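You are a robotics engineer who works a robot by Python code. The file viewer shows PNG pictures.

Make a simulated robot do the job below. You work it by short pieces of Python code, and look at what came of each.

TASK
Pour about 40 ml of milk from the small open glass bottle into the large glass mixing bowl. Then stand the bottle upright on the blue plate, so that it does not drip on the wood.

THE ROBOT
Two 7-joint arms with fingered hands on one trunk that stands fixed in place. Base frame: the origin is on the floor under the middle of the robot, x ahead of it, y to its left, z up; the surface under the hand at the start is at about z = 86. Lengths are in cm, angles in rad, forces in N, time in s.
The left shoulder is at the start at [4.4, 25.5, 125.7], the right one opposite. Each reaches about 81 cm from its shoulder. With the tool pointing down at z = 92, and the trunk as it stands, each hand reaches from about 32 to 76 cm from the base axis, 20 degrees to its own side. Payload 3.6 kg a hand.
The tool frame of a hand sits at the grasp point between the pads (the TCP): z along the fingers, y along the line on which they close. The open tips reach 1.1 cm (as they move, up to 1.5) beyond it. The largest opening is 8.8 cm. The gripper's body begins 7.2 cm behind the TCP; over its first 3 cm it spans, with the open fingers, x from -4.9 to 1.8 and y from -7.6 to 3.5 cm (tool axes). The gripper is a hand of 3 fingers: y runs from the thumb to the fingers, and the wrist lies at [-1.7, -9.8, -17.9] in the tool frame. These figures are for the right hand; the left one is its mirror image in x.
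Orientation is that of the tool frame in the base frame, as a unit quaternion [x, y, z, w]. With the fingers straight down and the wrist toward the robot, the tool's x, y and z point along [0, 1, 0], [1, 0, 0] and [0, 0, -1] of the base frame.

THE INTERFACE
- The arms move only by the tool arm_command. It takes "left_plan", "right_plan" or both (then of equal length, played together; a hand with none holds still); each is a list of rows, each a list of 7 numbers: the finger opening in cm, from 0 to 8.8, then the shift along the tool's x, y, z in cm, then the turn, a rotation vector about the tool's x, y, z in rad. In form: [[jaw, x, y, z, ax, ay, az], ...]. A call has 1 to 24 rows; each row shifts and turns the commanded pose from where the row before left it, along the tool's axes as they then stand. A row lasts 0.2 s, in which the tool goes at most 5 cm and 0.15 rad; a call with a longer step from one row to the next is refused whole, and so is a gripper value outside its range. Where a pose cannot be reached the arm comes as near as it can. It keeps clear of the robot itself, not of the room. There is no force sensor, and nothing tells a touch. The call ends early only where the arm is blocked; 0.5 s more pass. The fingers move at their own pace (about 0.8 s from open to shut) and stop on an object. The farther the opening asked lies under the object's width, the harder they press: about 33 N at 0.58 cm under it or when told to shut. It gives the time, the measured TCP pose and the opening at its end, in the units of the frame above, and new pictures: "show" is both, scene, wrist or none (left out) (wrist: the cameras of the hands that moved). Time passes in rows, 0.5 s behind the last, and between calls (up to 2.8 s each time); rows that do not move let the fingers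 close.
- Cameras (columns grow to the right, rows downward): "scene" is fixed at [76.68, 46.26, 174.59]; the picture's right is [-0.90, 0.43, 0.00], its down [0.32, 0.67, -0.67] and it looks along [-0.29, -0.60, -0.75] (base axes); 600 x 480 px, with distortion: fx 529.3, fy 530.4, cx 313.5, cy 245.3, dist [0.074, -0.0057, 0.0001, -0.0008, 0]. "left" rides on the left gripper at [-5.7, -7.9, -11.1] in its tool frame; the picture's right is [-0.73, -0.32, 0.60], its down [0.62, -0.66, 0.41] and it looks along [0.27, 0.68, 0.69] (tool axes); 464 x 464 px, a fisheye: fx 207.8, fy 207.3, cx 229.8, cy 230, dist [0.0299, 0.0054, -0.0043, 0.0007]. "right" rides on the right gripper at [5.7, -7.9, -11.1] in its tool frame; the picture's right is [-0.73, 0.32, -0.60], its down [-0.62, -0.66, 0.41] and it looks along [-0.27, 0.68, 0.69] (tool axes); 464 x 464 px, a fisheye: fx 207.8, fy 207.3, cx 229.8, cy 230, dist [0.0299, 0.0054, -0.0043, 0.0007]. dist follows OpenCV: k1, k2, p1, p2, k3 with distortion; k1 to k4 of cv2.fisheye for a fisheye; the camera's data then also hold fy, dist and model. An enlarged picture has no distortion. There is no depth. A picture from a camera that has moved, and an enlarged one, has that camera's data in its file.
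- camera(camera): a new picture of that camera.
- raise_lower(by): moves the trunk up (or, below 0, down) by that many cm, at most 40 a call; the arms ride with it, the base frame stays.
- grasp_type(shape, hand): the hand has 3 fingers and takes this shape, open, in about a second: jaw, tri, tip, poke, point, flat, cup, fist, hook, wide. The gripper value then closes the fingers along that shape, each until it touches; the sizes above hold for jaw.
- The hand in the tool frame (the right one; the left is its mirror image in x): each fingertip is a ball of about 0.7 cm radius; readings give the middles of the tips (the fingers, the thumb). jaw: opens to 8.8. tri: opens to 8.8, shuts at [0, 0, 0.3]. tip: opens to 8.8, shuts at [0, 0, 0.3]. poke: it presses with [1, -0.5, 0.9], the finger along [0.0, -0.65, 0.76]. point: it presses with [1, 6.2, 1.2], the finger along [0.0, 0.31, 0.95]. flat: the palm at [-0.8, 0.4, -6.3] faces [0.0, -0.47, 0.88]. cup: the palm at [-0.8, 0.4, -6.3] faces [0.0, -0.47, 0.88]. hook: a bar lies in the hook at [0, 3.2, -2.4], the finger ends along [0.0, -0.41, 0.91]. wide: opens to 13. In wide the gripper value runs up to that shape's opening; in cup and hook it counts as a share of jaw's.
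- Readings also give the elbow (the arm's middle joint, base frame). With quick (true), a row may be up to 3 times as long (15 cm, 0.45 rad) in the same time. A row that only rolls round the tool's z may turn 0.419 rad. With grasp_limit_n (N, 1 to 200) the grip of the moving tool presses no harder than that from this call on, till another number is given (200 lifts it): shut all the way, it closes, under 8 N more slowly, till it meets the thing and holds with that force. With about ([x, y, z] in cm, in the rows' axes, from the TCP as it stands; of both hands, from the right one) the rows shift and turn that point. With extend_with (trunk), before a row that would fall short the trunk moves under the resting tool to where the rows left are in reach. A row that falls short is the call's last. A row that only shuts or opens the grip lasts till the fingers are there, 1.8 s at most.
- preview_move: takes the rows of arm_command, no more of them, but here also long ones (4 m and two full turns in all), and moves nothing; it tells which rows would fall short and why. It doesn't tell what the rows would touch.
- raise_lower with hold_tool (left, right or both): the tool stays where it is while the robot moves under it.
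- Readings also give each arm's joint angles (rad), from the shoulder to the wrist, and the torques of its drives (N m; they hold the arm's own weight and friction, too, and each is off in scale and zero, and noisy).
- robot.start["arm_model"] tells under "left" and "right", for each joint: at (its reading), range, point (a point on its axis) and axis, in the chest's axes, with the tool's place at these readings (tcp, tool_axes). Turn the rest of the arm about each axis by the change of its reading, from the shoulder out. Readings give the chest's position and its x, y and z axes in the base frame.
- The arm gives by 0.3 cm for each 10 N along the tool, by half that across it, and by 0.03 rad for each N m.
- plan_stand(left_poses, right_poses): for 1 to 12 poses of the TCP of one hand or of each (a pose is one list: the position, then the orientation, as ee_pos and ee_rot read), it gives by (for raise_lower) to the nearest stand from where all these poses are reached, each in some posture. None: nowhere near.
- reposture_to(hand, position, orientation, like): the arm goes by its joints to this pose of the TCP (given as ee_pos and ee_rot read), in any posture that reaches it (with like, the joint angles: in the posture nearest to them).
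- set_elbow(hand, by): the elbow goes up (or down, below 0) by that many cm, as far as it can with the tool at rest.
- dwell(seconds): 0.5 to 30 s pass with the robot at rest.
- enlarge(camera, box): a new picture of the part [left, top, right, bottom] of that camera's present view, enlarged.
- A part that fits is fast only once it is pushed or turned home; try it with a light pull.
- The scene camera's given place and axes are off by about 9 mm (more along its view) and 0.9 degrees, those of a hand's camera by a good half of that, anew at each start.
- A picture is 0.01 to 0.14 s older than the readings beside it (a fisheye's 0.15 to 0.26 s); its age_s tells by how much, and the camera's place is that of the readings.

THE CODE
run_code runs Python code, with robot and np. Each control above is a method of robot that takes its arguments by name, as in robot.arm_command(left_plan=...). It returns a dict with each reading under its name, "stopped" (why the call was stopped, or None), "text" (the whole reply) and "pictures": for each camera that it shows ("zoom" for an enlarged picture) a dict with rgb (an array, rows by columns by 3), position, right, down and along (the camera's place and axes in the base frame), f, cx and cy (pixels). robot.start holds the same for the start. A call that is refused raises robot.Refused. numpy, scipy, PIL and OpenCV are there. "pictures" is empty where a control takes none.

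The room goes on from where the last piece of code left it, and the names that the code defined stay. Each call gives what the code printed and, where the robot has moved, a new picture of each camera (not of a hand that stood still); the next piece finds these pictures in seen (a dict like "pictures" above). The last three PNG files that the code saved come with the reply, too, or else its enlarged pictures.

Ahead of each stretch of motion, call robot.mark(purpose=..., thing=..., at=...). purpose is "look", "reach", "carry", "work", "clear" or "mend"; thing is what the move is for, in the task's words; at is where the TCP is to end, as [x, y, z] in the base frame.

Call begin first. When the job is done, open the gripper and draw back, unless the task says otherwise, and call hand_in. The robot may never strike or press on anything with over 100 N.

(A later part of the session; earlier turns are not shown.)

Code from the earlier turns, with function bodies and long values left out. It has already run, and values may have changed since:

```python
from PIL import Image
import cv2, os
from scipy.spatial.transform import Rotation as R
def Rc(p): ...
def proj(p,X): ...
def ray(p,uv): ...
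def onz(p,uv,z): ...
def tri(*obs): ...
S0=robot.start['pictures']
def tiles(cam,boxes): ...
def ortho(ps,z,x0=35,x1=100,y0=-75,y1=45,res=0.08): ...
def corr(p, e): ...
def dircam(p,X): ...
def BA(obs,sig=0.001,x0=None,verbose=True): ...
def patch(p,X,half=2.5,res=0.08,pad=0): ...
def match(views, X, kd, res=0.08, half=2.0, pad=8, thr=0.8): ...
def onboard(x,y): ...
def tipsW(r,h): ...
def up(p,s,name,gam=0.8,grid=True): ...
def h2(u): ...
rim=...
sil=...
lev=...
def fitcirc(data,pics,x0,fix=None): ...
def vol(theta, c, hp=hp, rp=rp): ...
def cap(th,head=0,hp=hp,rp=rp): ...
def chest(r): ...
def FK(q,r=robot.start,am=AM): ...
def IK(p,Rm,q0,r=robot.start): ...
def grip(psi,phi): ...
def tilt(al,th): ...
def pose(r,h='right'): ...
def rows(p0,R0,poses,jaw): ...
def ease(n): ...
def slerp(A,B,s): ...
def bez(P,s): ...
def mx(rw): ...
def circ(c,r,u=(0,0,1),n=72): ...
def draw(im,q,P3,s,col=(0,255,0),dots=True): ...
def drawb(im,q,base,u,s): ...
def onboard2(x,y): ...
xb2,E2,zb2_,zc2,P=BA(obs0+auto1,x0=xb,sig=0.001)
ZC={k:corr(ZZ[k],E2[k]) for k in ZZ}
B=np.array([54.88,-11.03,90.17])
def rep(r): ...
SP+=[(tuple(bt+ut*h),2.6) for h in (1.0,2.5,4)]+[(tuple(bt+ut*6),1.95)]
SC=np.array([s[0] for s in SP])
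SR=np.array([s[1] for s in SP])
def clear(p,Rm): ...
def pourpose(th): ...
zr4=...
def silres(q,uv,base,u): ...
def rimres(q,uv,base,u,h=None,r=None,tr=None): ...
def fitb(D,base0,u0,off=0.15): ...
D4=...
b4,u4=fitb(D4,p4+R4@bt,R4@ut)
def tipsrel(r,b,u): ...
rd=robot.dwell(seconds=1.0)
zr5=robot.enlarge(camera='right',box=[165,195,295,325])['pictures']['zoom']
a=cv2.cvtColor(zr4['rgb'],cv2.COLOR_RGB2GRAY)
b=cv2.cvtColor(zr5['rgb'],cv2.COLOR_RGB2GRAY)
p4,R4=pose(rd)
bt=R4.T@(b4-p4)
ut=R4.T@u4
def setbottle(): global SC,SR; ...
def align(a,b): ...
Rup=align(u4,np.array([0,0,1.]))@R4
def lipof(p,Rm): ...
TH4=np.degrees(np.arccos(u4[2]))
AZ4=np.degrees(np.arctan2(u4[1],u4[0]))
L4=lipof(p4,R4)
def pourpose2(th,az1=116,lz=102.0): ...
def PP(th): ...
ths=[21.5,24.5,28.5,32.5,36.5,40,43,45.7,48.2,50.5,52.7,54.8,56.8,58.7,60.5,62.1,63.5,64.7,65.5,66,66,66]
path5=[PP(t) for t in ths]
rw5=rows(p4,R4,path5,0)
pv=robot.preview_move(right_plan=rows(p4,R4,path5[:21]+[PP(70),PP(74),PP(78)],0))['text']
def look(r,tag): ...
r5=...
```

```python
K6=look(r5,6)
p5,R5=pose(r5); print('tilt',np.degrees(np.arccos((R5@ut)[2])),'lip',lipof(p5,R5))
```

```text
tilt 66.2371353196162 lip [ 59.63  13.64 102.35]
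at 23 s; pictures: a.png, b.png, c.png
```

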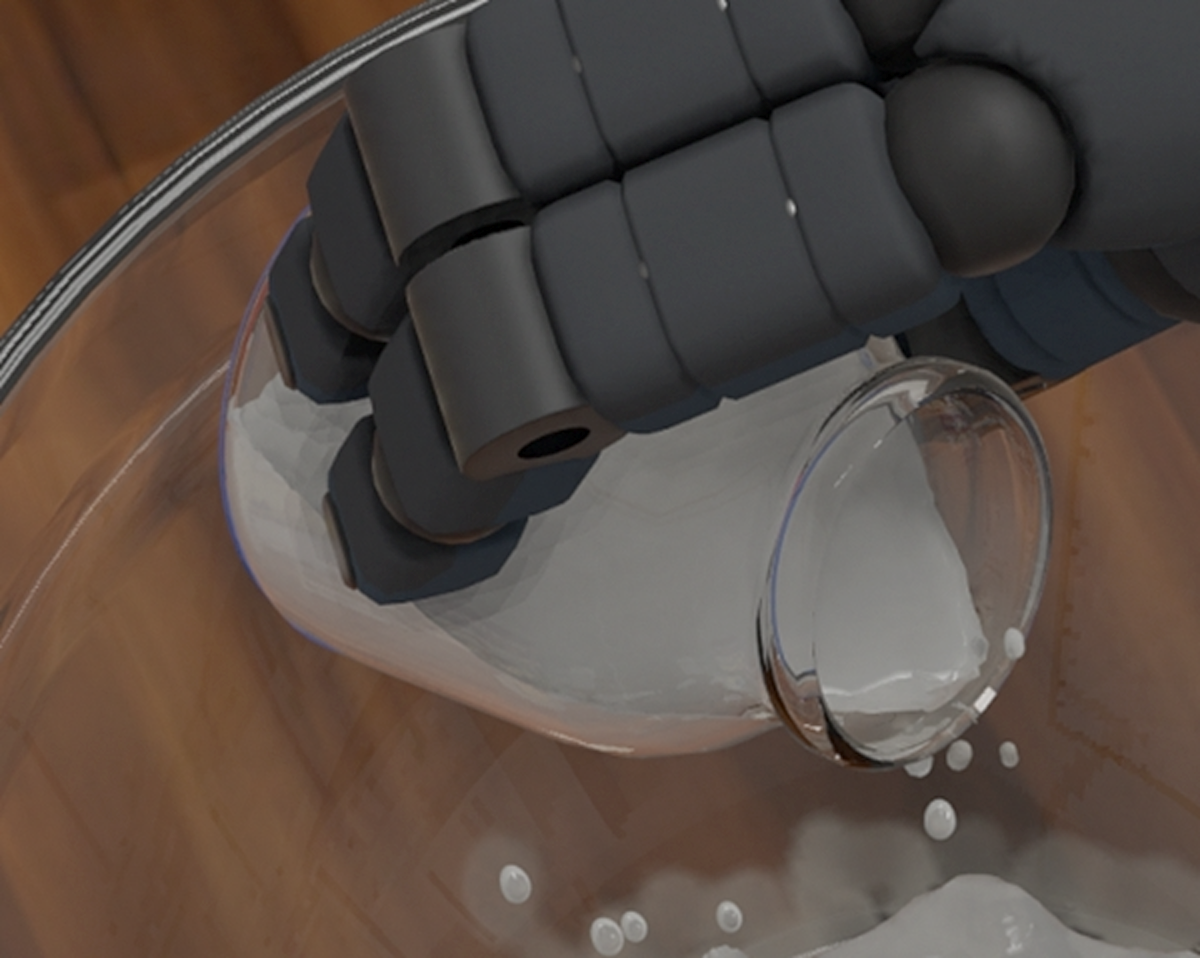

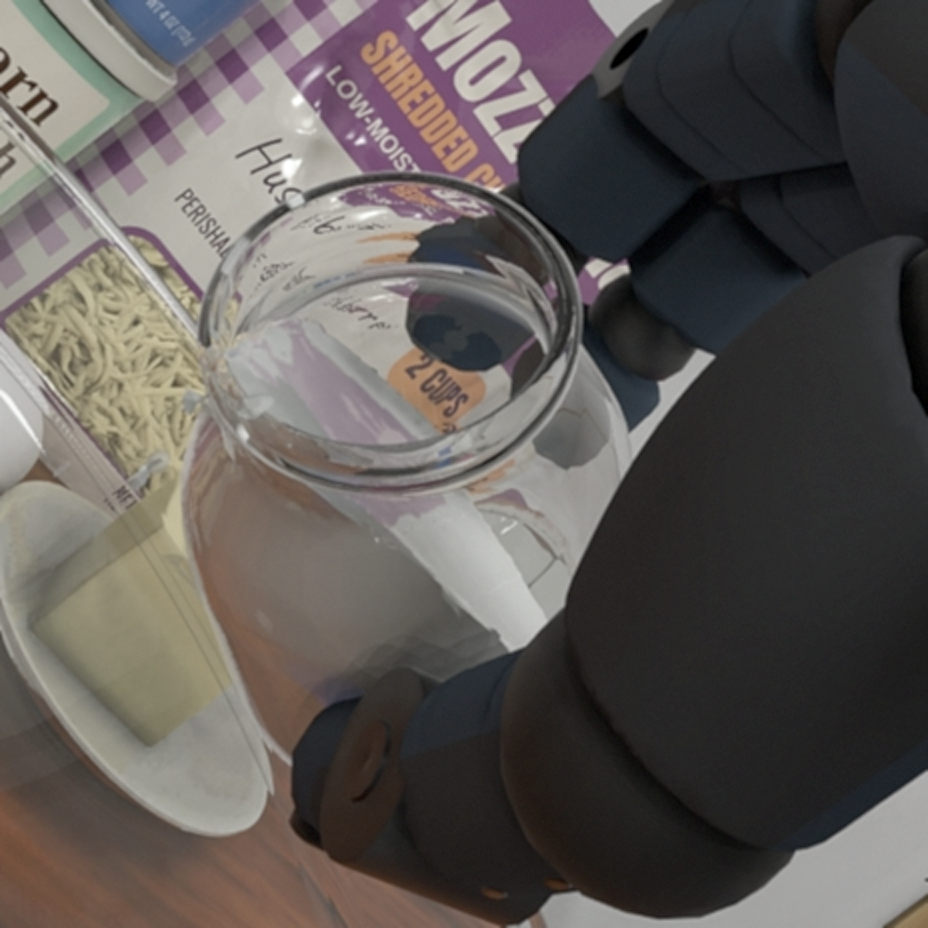

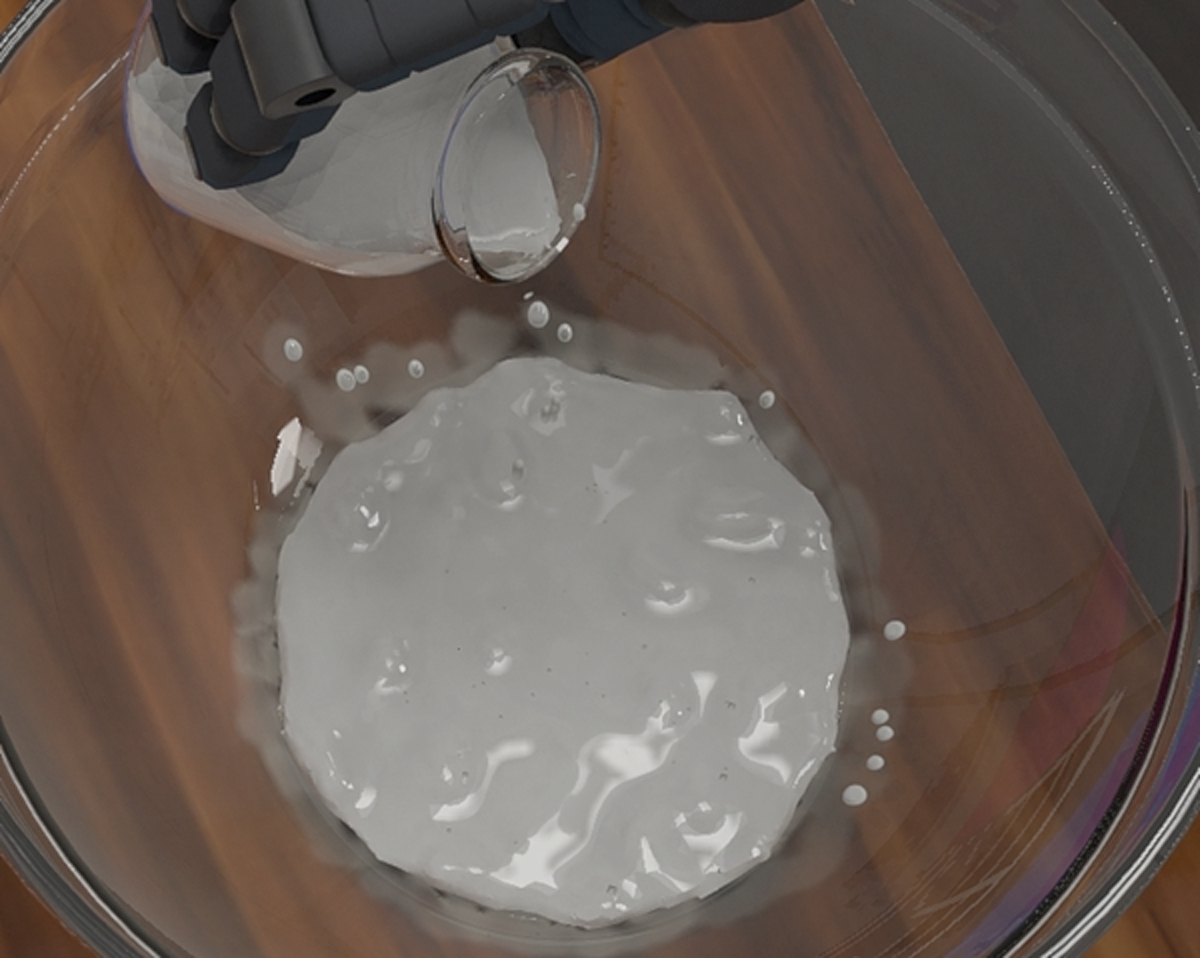

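```python
qs6,qr6=corr(K6['s'],E2['scene']),corr(K6['r'],E2['right'])
D6=[(qs6,[(935,356),(870,378),(810,455),(770,550),(756,640),(780,720),(830,762),(875,771),(940,750),(1020,660),(1050,570),(1052,490),(1030,410),(990,370)],[(305,210),(265,265),(232,350),(218,450),(226,525),(258,590),(320,645),(420,690),(520,730),(600,753),(660,757),(720,747),(770,728)]),
(qr6,D4[2][1],D4[2][2])]
b6,u6=fitb(D6,p5+R5@bt,R5@ut); print('tool',R5.T@(b6-p5),R5.T@u6)
b6s,u6s=fitb(D6[:1],b6,u6); b6r,u6r=fitb(D6[1:],b6,u6)
HI=np.array([0.2,0.3,0.45,0.65,0.9,3.6,3.9,4.1,4.3,4.5,4.7,4.9,5.1,5.3,5.6,6.2,6.6]); RI=np.array([2.0,2.2,2.34,2.42,2.45,2.45,2.42,2.38,2.32,2.22,2.1,1.98,1.87,1.77,1.65,1.62,1.66])
def hitwall(q,uv,base,u,which,dr=0):
    out=[]
    for d in ray(q,h2(uv)):
        t0=(base+3*u-q['position'])@d; t=np.linspace(t0-7,t0+7,2801); X=q['position']+t[:,None]*d-base; h=X@u; r=np.linalg.norm(X-np.outer(h,u),axis=1)
        ins=np.where((h>HI[0])&(h<HI[-1])&(r<np.interp(h,HI,RI)+dr))[0]
        out.append(X[ins[0 if which=='near' else -1]]+base if len(ins) else np.full(3,np.nan))
    return np.array(out)
def lipz(base,u): return base[2]+6.6*u[2]-1.66*np.sqrt(1-u[2]**2)
for nm,q,b_,u_,near,far in (('scene',qs6,b6s,u6s,[(232,405),(290,490),(415,600),(480,660),(540,695),(620,718),(700,720),(750,712)],[(910,420),(940,520),(968,590),(985,645),(960,690)]),('right',qr6,b6r,u6r,[(300,480),(400,535),(450,595),(505,640)],[(240,345),(310,320),(380,380),(440,435),(480,510),(540,610)])):
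    print(nm,'near',hitwall(q,near,b_,u_,'near')[:,2]-lipz(b_,u_),'far',hitwall(q,far,b_,u_,'far')[:,2]-lipz(b_,u_))
for dr in (0,-0.08,-0.16):
    V0=vol(0,4.72,HI,RI+dr); print('dr',dr,'V0',round(V0,1),[(d,hd,round(V0-cap(np.radians(d),hd,HI,RI+dr),1)) for d in (66.2,68,70) for hd in (-0.1,0,0.1)])
```

```text
base [ 62.85   8.02 101.72] u [-45.3  79.1  41. ] tilt 65.8 az 119.8 sd deg [0.23 0.29] rms 1.28 off [-0.17  0.01  0.26  0.17 -0.01 -0.24]
tool [-1.34  0.23  2.31] [ 0.63 -0.07 -0.77]
base [ 62.76   8.36 102.58] u [-44.2  79.2  42.2] tilt 65.1 az 119.2 sd deg [0.42 0.41] rms 1.13 off [-0.  0.  0.]
base [ 63.02   7.99 101.49] u [-45.1  79.5  40.7] tilt 66.0 az 119.6 sd deg [0.38 0.64] rms 0.93 off [ 0.  0. -0.]
scene near [ nan 0.3  0.36 0.21 0.22 0.17 0.14 0.42] far [-0.15 -0.09 -0.05 -0.02 -0.04]
right near [-0.05  0.36  0.33  0.41] far [-0.    0.3   0.32  0.36  0.17  0.16]
dr 0 V0 82.1 [(66.2, -0.1, np.float64(38.3)), (66.2, 0, np.float64(35.6)), (66.2, 0.1, np.float64(32.8)), (68, -0.1, np.float64(41.7)), (68, 0, np.float64(39.0)), (68, 0.1, np.float64(36.3)), (70, -0.1, np.float64(45.3)), (70, 0, np.float64(42.7)), (70, 0.1, np.float64(40.0))]
dr -0.08 V0 76.7 [(66.2, -0.1, np.float64(34.1)), (66.2, 0, np.float64(31.5)), (66.2, 0.1, np.float64(28.8)), (68, -0.1, np.float64(37.3)), (68, 0, np.float64(34.7)), (68, 0.1, np.float64(32.1)), (70, -0.1, np.float64(40.9)), (70, 0, np.float64(38.3)), (70, 0.1, np.float64(35.7))]
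dr -0.16 V0 71.5 [(66.2, -0.1, np.float64(30.1)), (66.2, 0, np.float64(27.6)), (66.2, 0.1, np.float64(25.0)), (68, -0.1, np.float64(33.2)), (68, 0, np.float64(30.7)), (68, 0.1, np.float64(28.1)), (70, -0.1, np.float64(36.6)), (70, 0, np.float64(34.1)), (70, 0.1, np.float64(31.6))]
at 23 s; pictures: none, as the robot has not moved
```

```python
for nm,d,near in (('scene',D4[0],[(462,480),(470,530),(495,590),(540,632),(610,660),(690,672),(760,655),(800,635)]),('right',D4[2],[(230,455),(290,515),(370,542),(450,549),(530,535),(600,495)])):
    b_,u_=fitb([d],b4,u4); z=hitwall(d[0],near,b_,u_,'near')[:,2]-b_[2]; th=np.arccos(u_[2]); print(nm,z,'V',vol(th,np.nanmedian(z),HI,RI))
for k in ZC:
    b_,u_=fitb([(ZC[k],rim[k],sil[k])],B,[0,0,1]); Xh=hitwall(ZC[k],lev[k],b_,u_,'near'); z=(Xh-b_)@u_; print(k,z,'V',vol(0,np.nanmedian(z),HI,RI))
for hd in (0.1,0.2,0.3): print(hd,[(d,round(cap(np.radians(d),hd,HI,RI),1)) for d in (65.6,70,71,72,73,74)])
im=up(K6['s'],2,None)
th=np.arccos(u6s[2]); dn=np.array([0,0,-1.])+u6s*u6s[2]; dn/=np.linalg.norm(dn); sd_=np.cross(u6s,dn)
def levcurve(base,u,z):
    dn=np.array([0,0,-1.])+u*u[2]; dn/=np.linalg.norm(dn); sd_=np.cross(u,dn); out=[]
    for h in np.linspace(0.2,6.6,90):
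        r=np.interp(h,HI,RI); s=(z-base[2]-h*u[2])/dn[2]
        if abs(s)<r:
            for sg in (1,-1): out.append(base+h*u+s*dn+sg*np.sqrt(r*r-s*s)*sd_)
    return np.array(out)
for hd,col in ((0,(0,255,0)),(0.3,(255,0,0))): draw(im,qs6,levcurve(b6s,u6s,lipz(b6s,u6s)+hd),2,col)
Image.fromarray(im).save('a.png')
im=up(K6['r'],2,None)
for hd,col in ((0,(0,255,0)),(0.3,(255,0,0))): draw(im,qr6,levcurve(b6r,u6r,lipz(b6r,u6r)+hd),2,col)
Image.fromarray(im).save('b.png')
```

```text
base [61.77  8.64 99.91] u [-27.   22.3  93.7] tilt 20.5 az 140.5 sd deg [0.29 0.35] rms 0.8 off [-0.  0.  0.]
scene [4.51 4.64 4.63 4.62 4.63 4.56 4.56 4.54] V 83.47080266570362
base [ 62.38   8.99 100.54] u [-26.5  21.9  93.9] tilt 20.1 az 140.3 sd deg [0.46 0.58] rms 0.93 off [-0.  0. -0.]
right [4.32 4.41 4.51 4.54 4.56 4.54] V 82.3792280623966
base [ 54.73 -11.22  89.49] u [ -1.3  -1.8 100. ] tilt 1.3 az -124.8 sd deg [0.4 0.3] rms 0.93 off [ 0.  0. -0.]
scene [4.59 4.62 4.61 4.61 4.63 4.63 4.65 4.65] V 80.74072578499845
base [ 54.97 -10.99  89.77] u [  1.4  -1.9 100. ] tilt 1.3 az -54.2 sd deg [0.38 0.34] rms 0.79 off [-0.  0. -0.]
left [4.58 4.59 4.62 4.66 4.66 4.67 4.7  4.71 4.59] V 81.19957455558847
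base [ 54.96 -10.88  89.9 ] u [  2.    1.9 100. ] tilt 1.6 az 43.9 sd deg [0.38 0.39] rms 0.73 off [-0.  0. -0.]
right [4.6  4.61 4.63 4.63 4.65 4.65 4.65 4.67 4.62] V 80.85621320018299
base [ 54.87 -10.88  90.26] u [  0.2   0.3 100. ] tilt 0.2 az 52.6 sd deg [0.28 0.36] rms 0.88 off [-0.  0. -0.]
r1 [4.64 4.68 4.68 4.69 4.65 4.67 4.67 4.63 4.37] V 81.31299858557603
0.1 [(65.6, np.float64(50.4)), (70, np.float64(42.1)), (71, np.float64(40.2)), (72, np.float64(38.4)), (73, np.float64(36.6)), (74, np.float64(34.8))]
0.2 [(65.6, np.float64(53.2)), (70, np.float64(44.8)), (71, np.float64(43.0)), (72, np.float64(41.1)), (73, np.float64(39.3)), (74, np.float64(37.5))]
0.3 [(65.6, np.float64(56.1)), (70, np.float64(47.6)), (71, np.float64(45.7)), (72, np.float64(43.9)), (73, np.float64(42.0)), (74, np.float64(40.2))]
at 23 s; pictures: a.png, b.png
```

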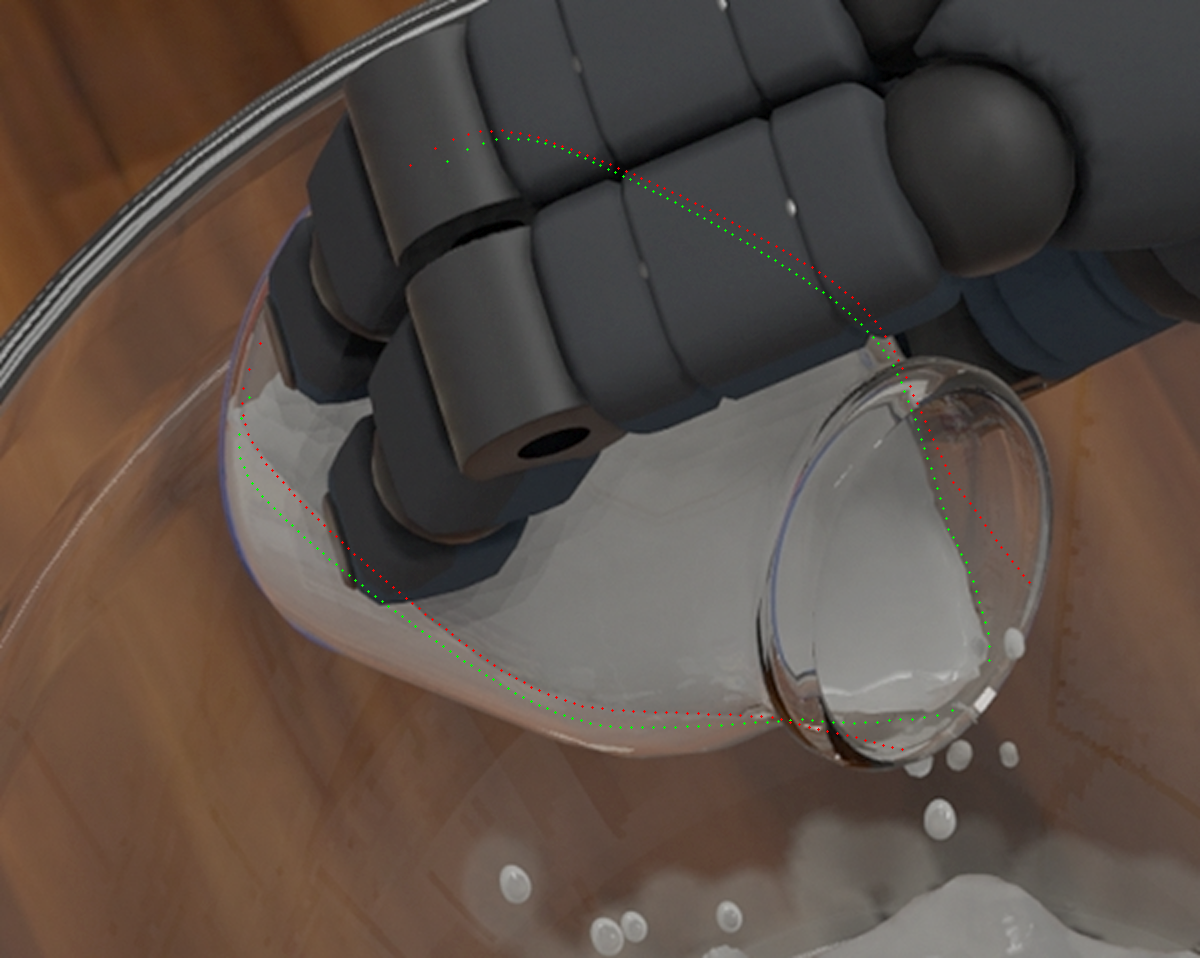

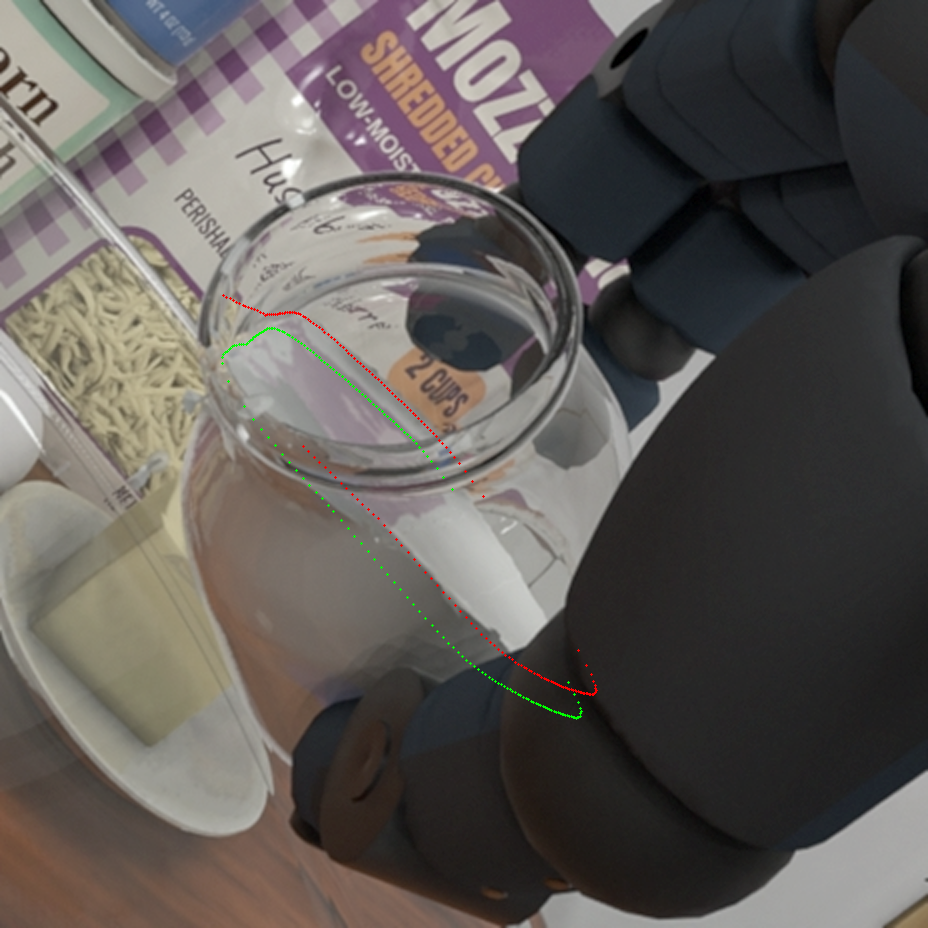

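```python
ths=list(66.2+(73.5-66.2)*ease(7))+[73.5]*6
path6=[PP(t) for t in ths]; rw6=rows(p5,R5,path6,0); print(mx(rw6),clear(*path6[-1]))
robot.mark(purpose='work',thing='pour milk into the large glass mixing bowl',at=[round(float(v),1) for v in path6[-1][0]])
r6=robot.arm_command(right_plan=rw6,show='both'); cmd=path6[-1]; rep(r6)
p6,R6=pose(r6); print('tilt',np.degrees(np.arccos((R6@ut)[2])))
K7=look(r6,7)
```

```text
(13, np.float64(0.11), np.float64(0.028)) (np.float64(1.8), 14, np.float64(8.7))
None 26.1 [61.33, 9.96, 103.4] [0.652, 0.644, 0.142, 0.374] w 4.11 [[0.98, 2.77, 0.31], [-0.92, 2.77, 0.3], [-0.18, -3.04, 0.15]] q [1.264, -0.283, -1.625, 0.99, -0.201, -1.468, 1.405] tau [17.77, -3.59, 6.42, 1.05, -1.07, 0.0, 0.11] elbow [31.88, -14.16, 115.09] chest [2.79, 0.22, 125.78]
err [ 0.    0.03 -0.11] [ 0.11 -0.13  0.07]
tilt 73.47295255650472
at 26 s; pictures: scene, right, a.png, b.png, c.png
```

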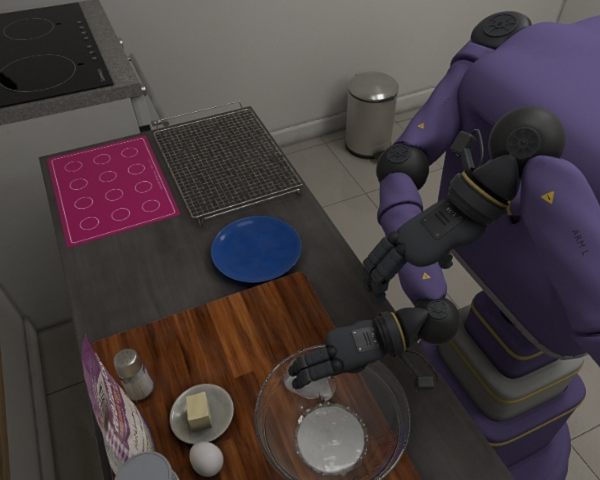

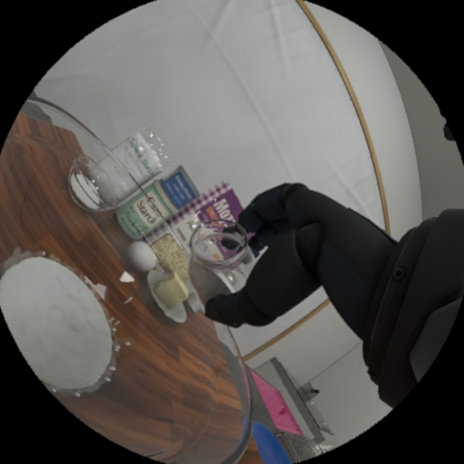

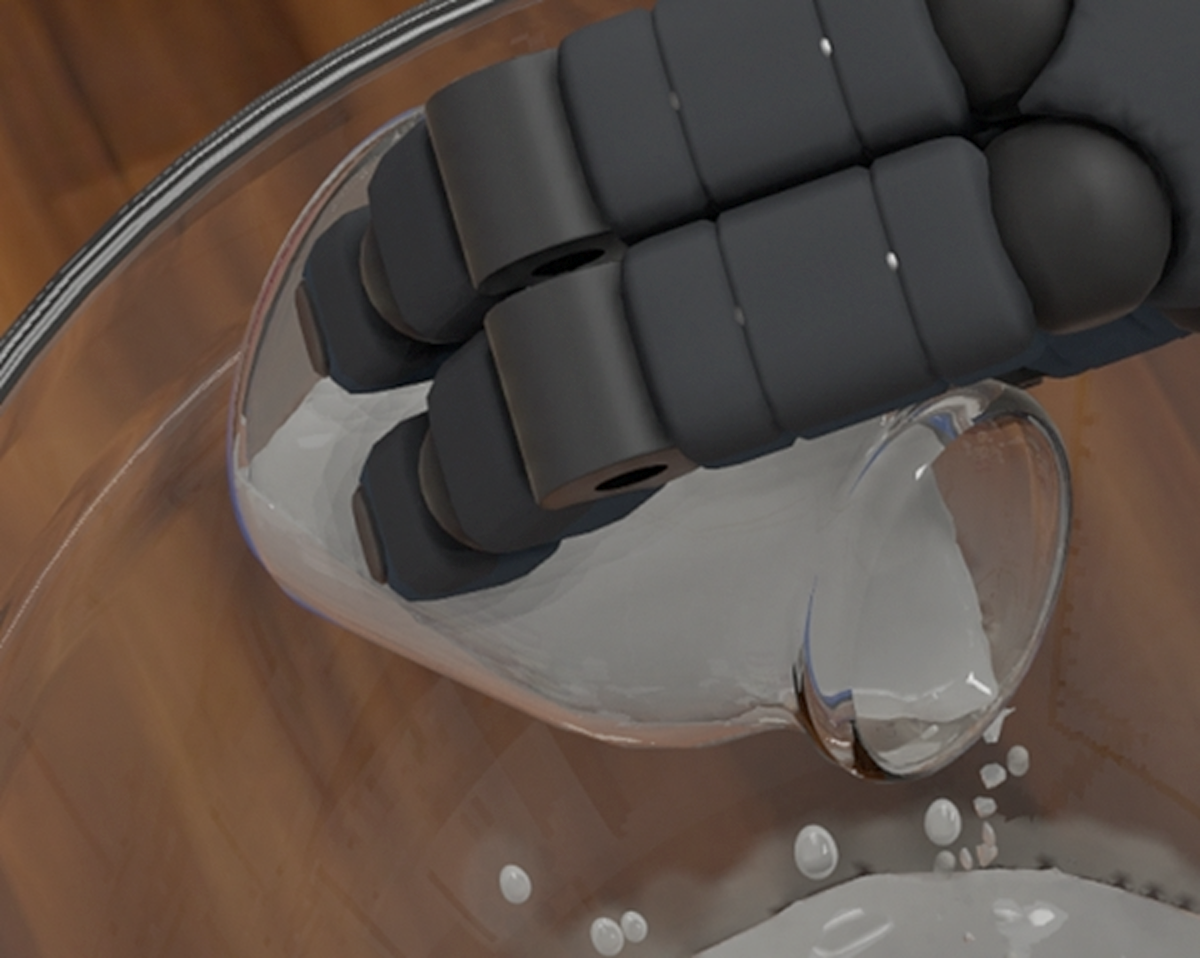

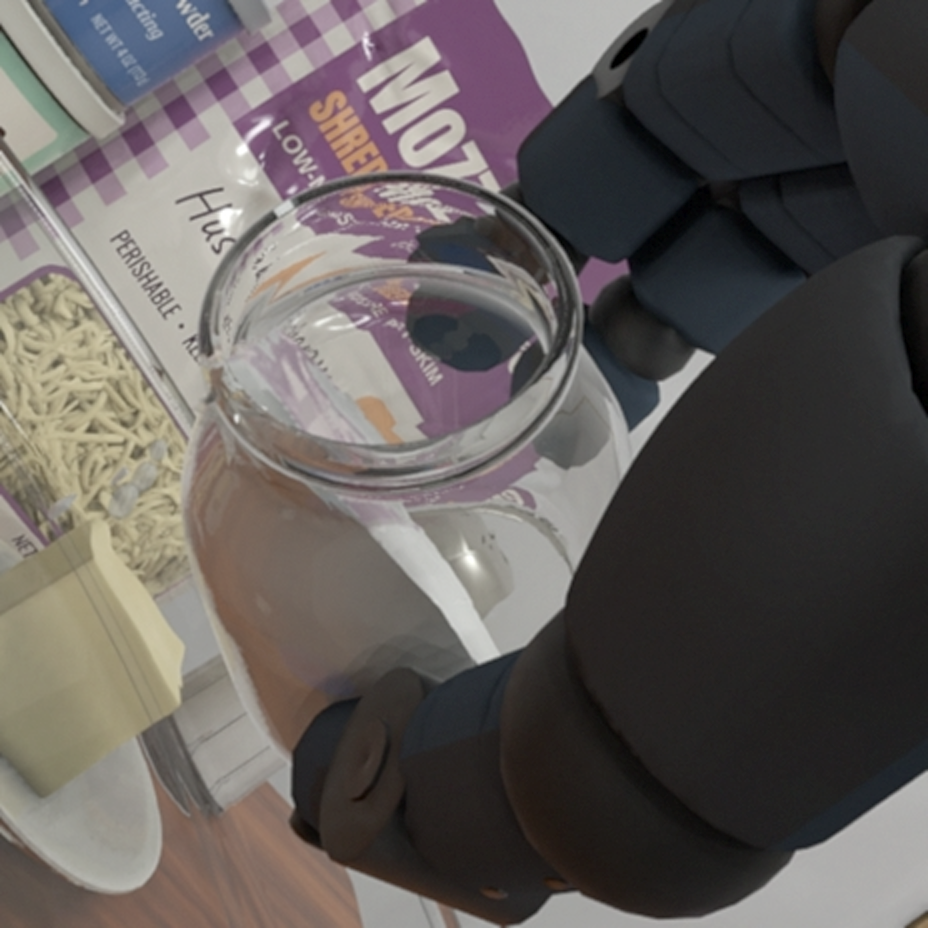

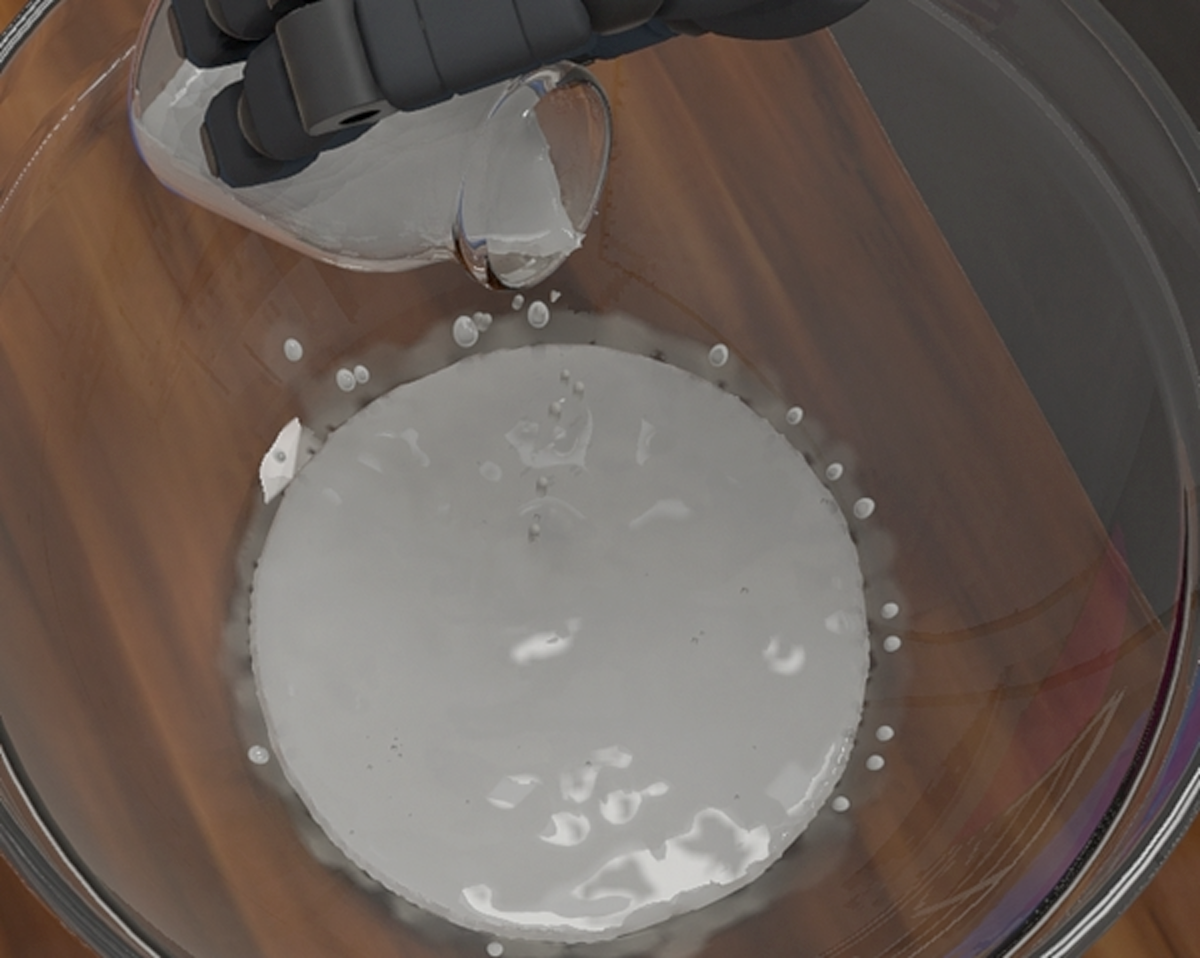

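```python
K8=look(r6,8)
qr8=corr(K8['r'],E2['right']); qs8=corr(K8['s'],E2['scene'])
b8r=p6+R6@(R5.T@(b6r-p5)); u8r=R6@R5.T@u6r
b8s=p6+R6@(R5.T@(b6s-p5)); u8s=R6@R5.T@u6s
print(np.degrees(np.arccos([u8r[2],u8s[2]])))
for nm,k,q,b_,u_ in (('a','s',qs8,b8s,u8s),('b','r',qr8,b8r,u8r)):
    im=up(K8[k],2,None)
    for hd,col in ((0,(0,255,0)),(0.3,(255,0,0))): draw(im,q,levcurve(b_,u_,lipz(b_,u_)+hd),2,col)
    draw(im,q,circ(b_+6.5*u_,1.87,u_),2,(0,255,255))
    Image.fromarray(im).save(nm+'.png')
up(K8['b'],2,'c.png')
print([(hd,round(cap(np.arccos(u8r[2]),hd,HI,RI),1)) for hd in (0,.1,.2,.3,.4)])
```

```text
[73.23 72.3 ]
[(0, np.float64(33.5)), (0.1, np.float64(36.2)), (0.2, np.float64(38.8)), (0.3, np.float64(41.6)), (0.4, np.float64(44.4))]
at 29 s; pictures: a.png, b.png, c.png
```

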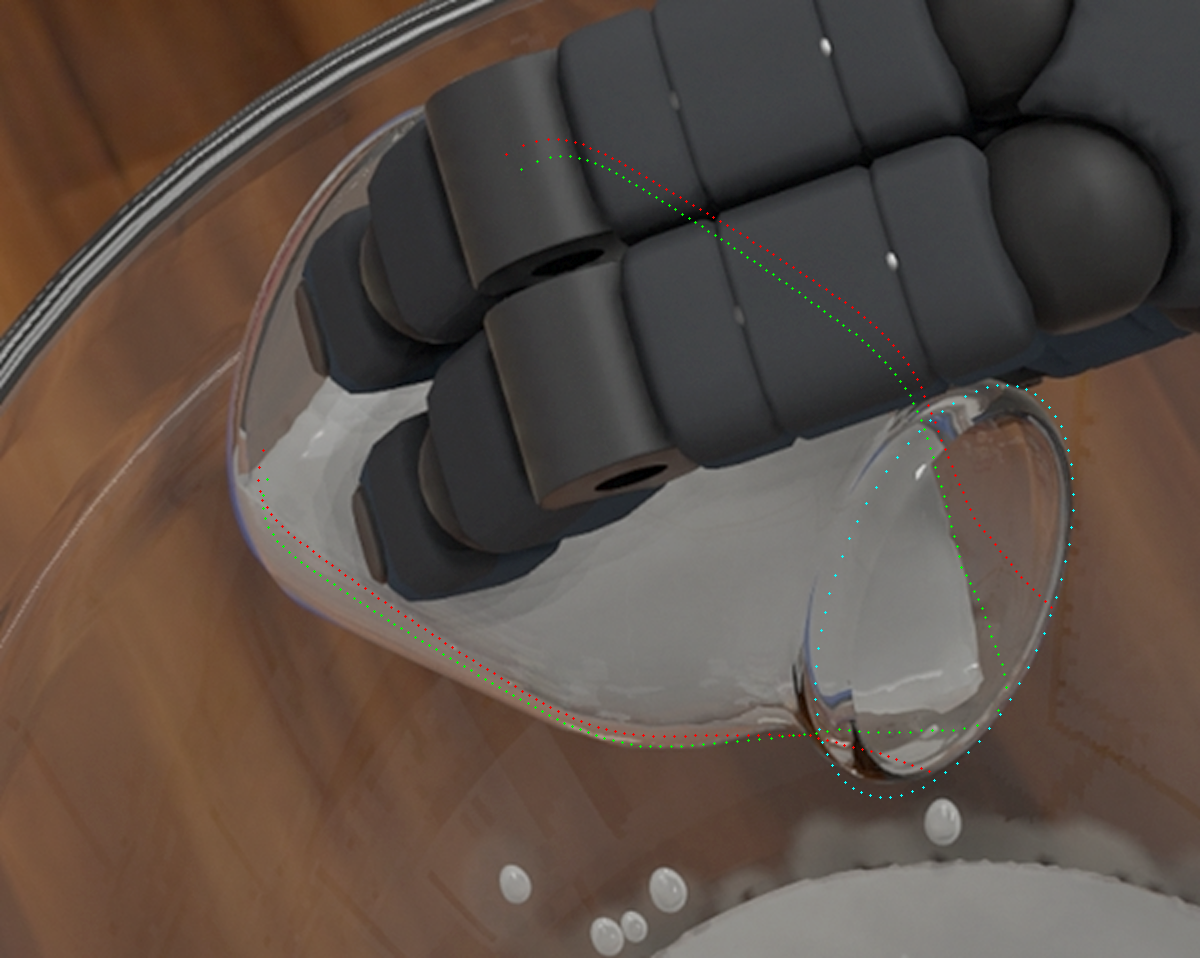

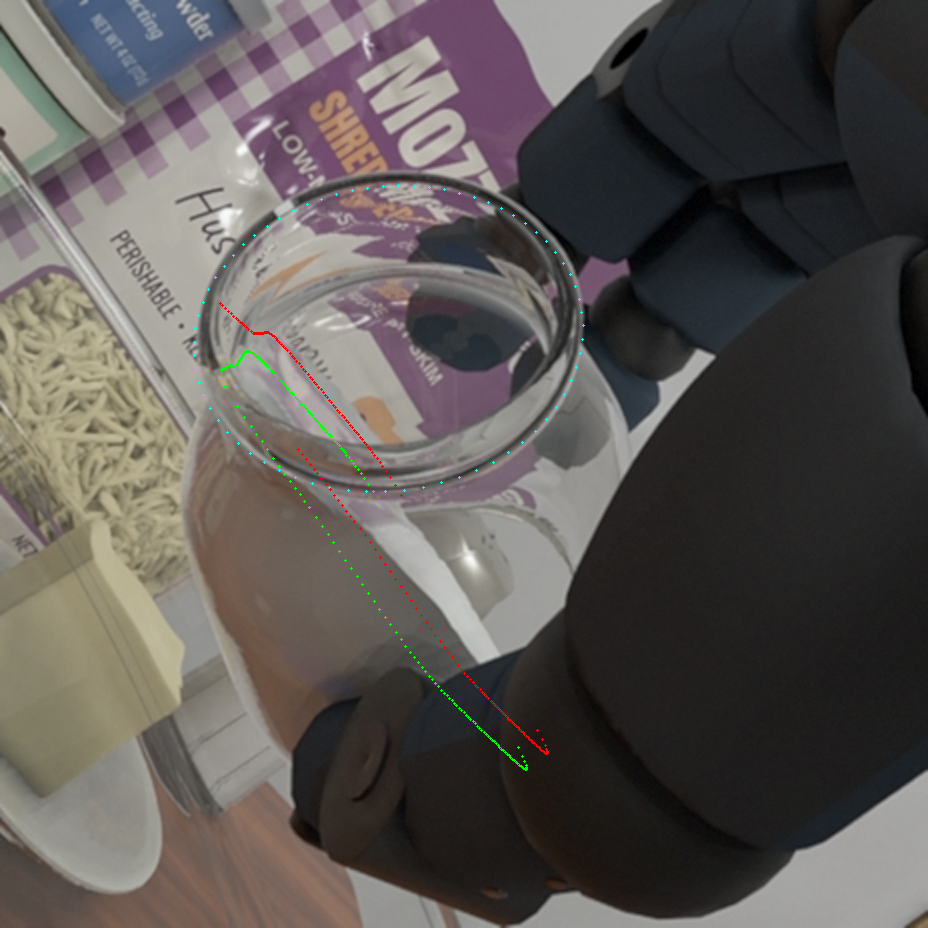

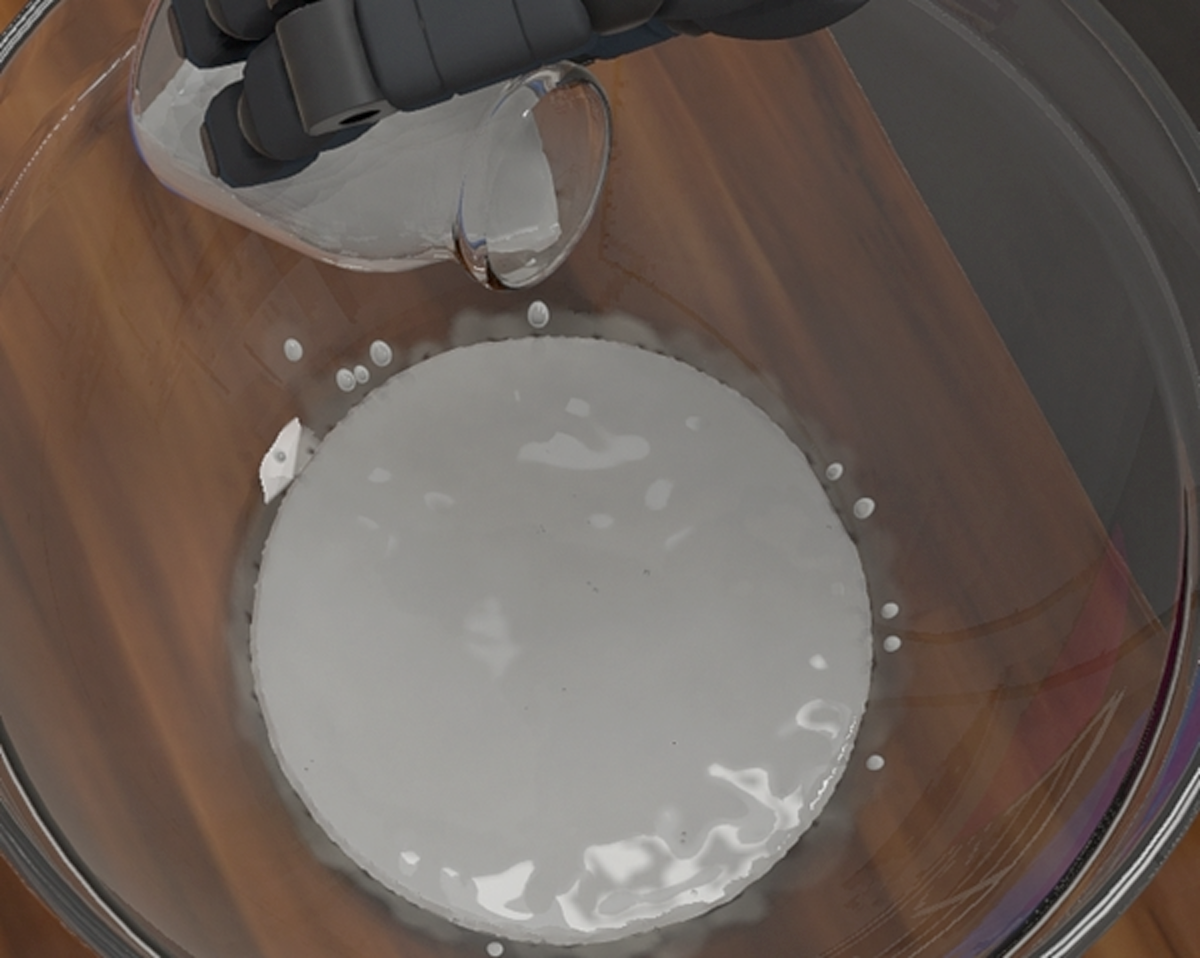

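```python
bt=np.array([-1.44,0.05,2.62]); ut=np.array([0.635,-0.07,-0.769]); ut/=np.linalg.norm(ut); setbottle()
Rup2=align(Rup@ut,np.array([0,0,1.]))@Rup
Rend=R.from_rotvec([0,0,np.radians(-6)]).as_matrix()@Rup2
pend=np.array([60.3,7.6,102.9])-Rend@bt
path7=[(bez([p6,p6+[0,0,0.2],pend+[0.3,1.2,-0.5],pend],s),slerp(R6,Rend,s)) for s in ease(15)]
rw7=rows(p6,R6,path7,0); print(mx(rw7),pend,[tuple(map(float,clear(*x))) for x in path7]); print([round(np.degrees(np.arccos(min(1,(x[1]@ut)[2])))) for x in path7])
pv=robot.preview_move(right_plan=rw7)['text']; print(pv)
if 'every row is in reach' in pv and min(clear(*x)[0] for x in path7)>1.5 and min(clear(*x)[2] for x in path7)>3:
    robot.mark(purpose='work',thing='pour milk into the large glass mixing bowl',at=[round(float(v),1) for v in pend])
    r7=robot.arm_command(right_plan=rw7,show='both'); cmd=path7[-1]; rep(r7)
    K9=look(r7,9)
```

```text
(15, np.float64(0.52), np.float64(0.134)) [ 60.23   7.02 105.83] [(1.9, 14.0, 8.7), (2.5, 14.0, 8.2), (3.4, 14.0, 7.4), (3.5, 18.0, 6.5), (3.5, 19.0, 5.4), (3.5, 19.0, 4.4), (3.5, 19.0, 3.9), (3.5, 19.0, 4.0), (3.5, 20.0, 4.7), (3.5, 20.0, 3.9), (3.4, 21.0, 3.2), (3.4, 21.0, 3.0), (3.4, 21.0, 3.2), (3.4, 21.0, 3.5), (3.4, 21.0, 3.5)]
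[72, 70, 66, 61, 55, 48, 40, 33, 25, 18, 12, 7, 3, 1, 0]
every row is in reach
right fingertips at the last pose, as now bent (base frame): [[63.1, 6.8, 106.2], [62.5, 5.4, 104.9], [57.3, 8.1, 105.9]]
at 29 s; pictures: scene
```

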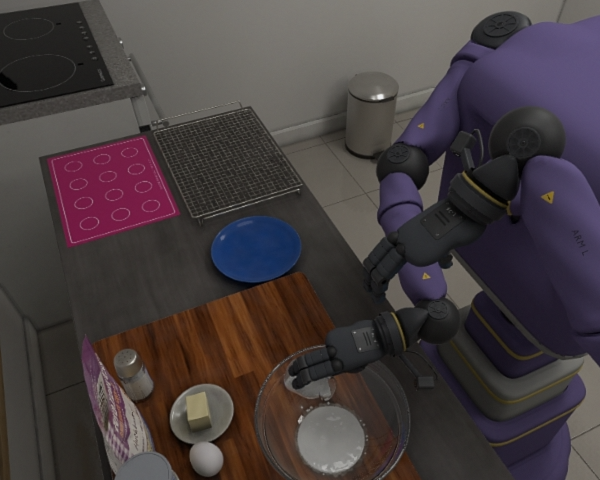

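```python
pend=np.array([60.9,7.4,102.1])-Rend@bt
path7=[(bez([p6,p6+[0,-0.2,-0.2],pend+[0.2,0.8,-1.0],pend],s),slerp(R6,Rend,s)) for s in ease(16)]
rw7=rows(p6,R6,path7,0); print(mx(rw7),pend,[tuple(map(float,clear(*x))) for x in path7])
pv=robot.preview_move(right_plan=rw7)['text']; print(pv)
if 'every row is in reach' in pv and min(clear(*x)[0] for x in path7)>1.5 and min(clear(*x)[2] for x in path7)>3:
    robot.mark(purpose='work',thing='pour milk into the large glass mixing bowl',at=[round(float(v),1) for v in pend])
    r7=robot.arm_command(right_plan=rw7,show='both'); cmd=path7[-1]; rep(r7)
    K9=look(r7,9)
```

```text
(16, np.float64(0.44), np.float64(0.125)) [ 60.83   6.82 105.03] [(1.9, 14.0, 8.8), (2.3, 14.0, 8.4), (3.1, 14.0, 7.7), (3.3, 18.0, 6.9), (3.2, 19.0, 6.0), (3.1, 19.0, 5.3), (2.9, 19.0, 4.7), (2.7, 20.0, 4.7), (2.6, 20.0, 5.1), (2.5, 20.0, 5.5), (2.5, 21.0, 4.5), (2.4, 21.0, 4.0), (2.4, 21.0, 3.9), (2.5, 21.0, 4.1), (2.5, 22.0, 4.2), (2.5, 22.0, 4.3)]
every row is in reach
right fingertips at the last pose, as now bent (base frame): [[63.8, 6.6, 105.3], [63.1, 5.2, 104.1], [58.0, 7.9, 105.1]]
None 32.9 [60.74, 6.75, 105.0] [0.786, 0.517, 0.262, -0.215] w 4.1 [[0.98, 2.77, 0.31], [-0.92, 2.77, 0.3], [-0.18, -3.04, 0.15]] q [1.236, 0.133, -1.234, 1.407, 0.49, -1.169, 1.878] tau [19.94, -2.62, 8.09, 1.93, -0.62, 0.51, 0.06] elbow [33.65, -26.93, 114.34] chest [2.93, 0.03, 125.71]
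err [-0.09 -0.07 -0.03] [-0.14 -0.13  0.17]
at 33 s; pictures: scene, right, a.png, b.png, c.png
```

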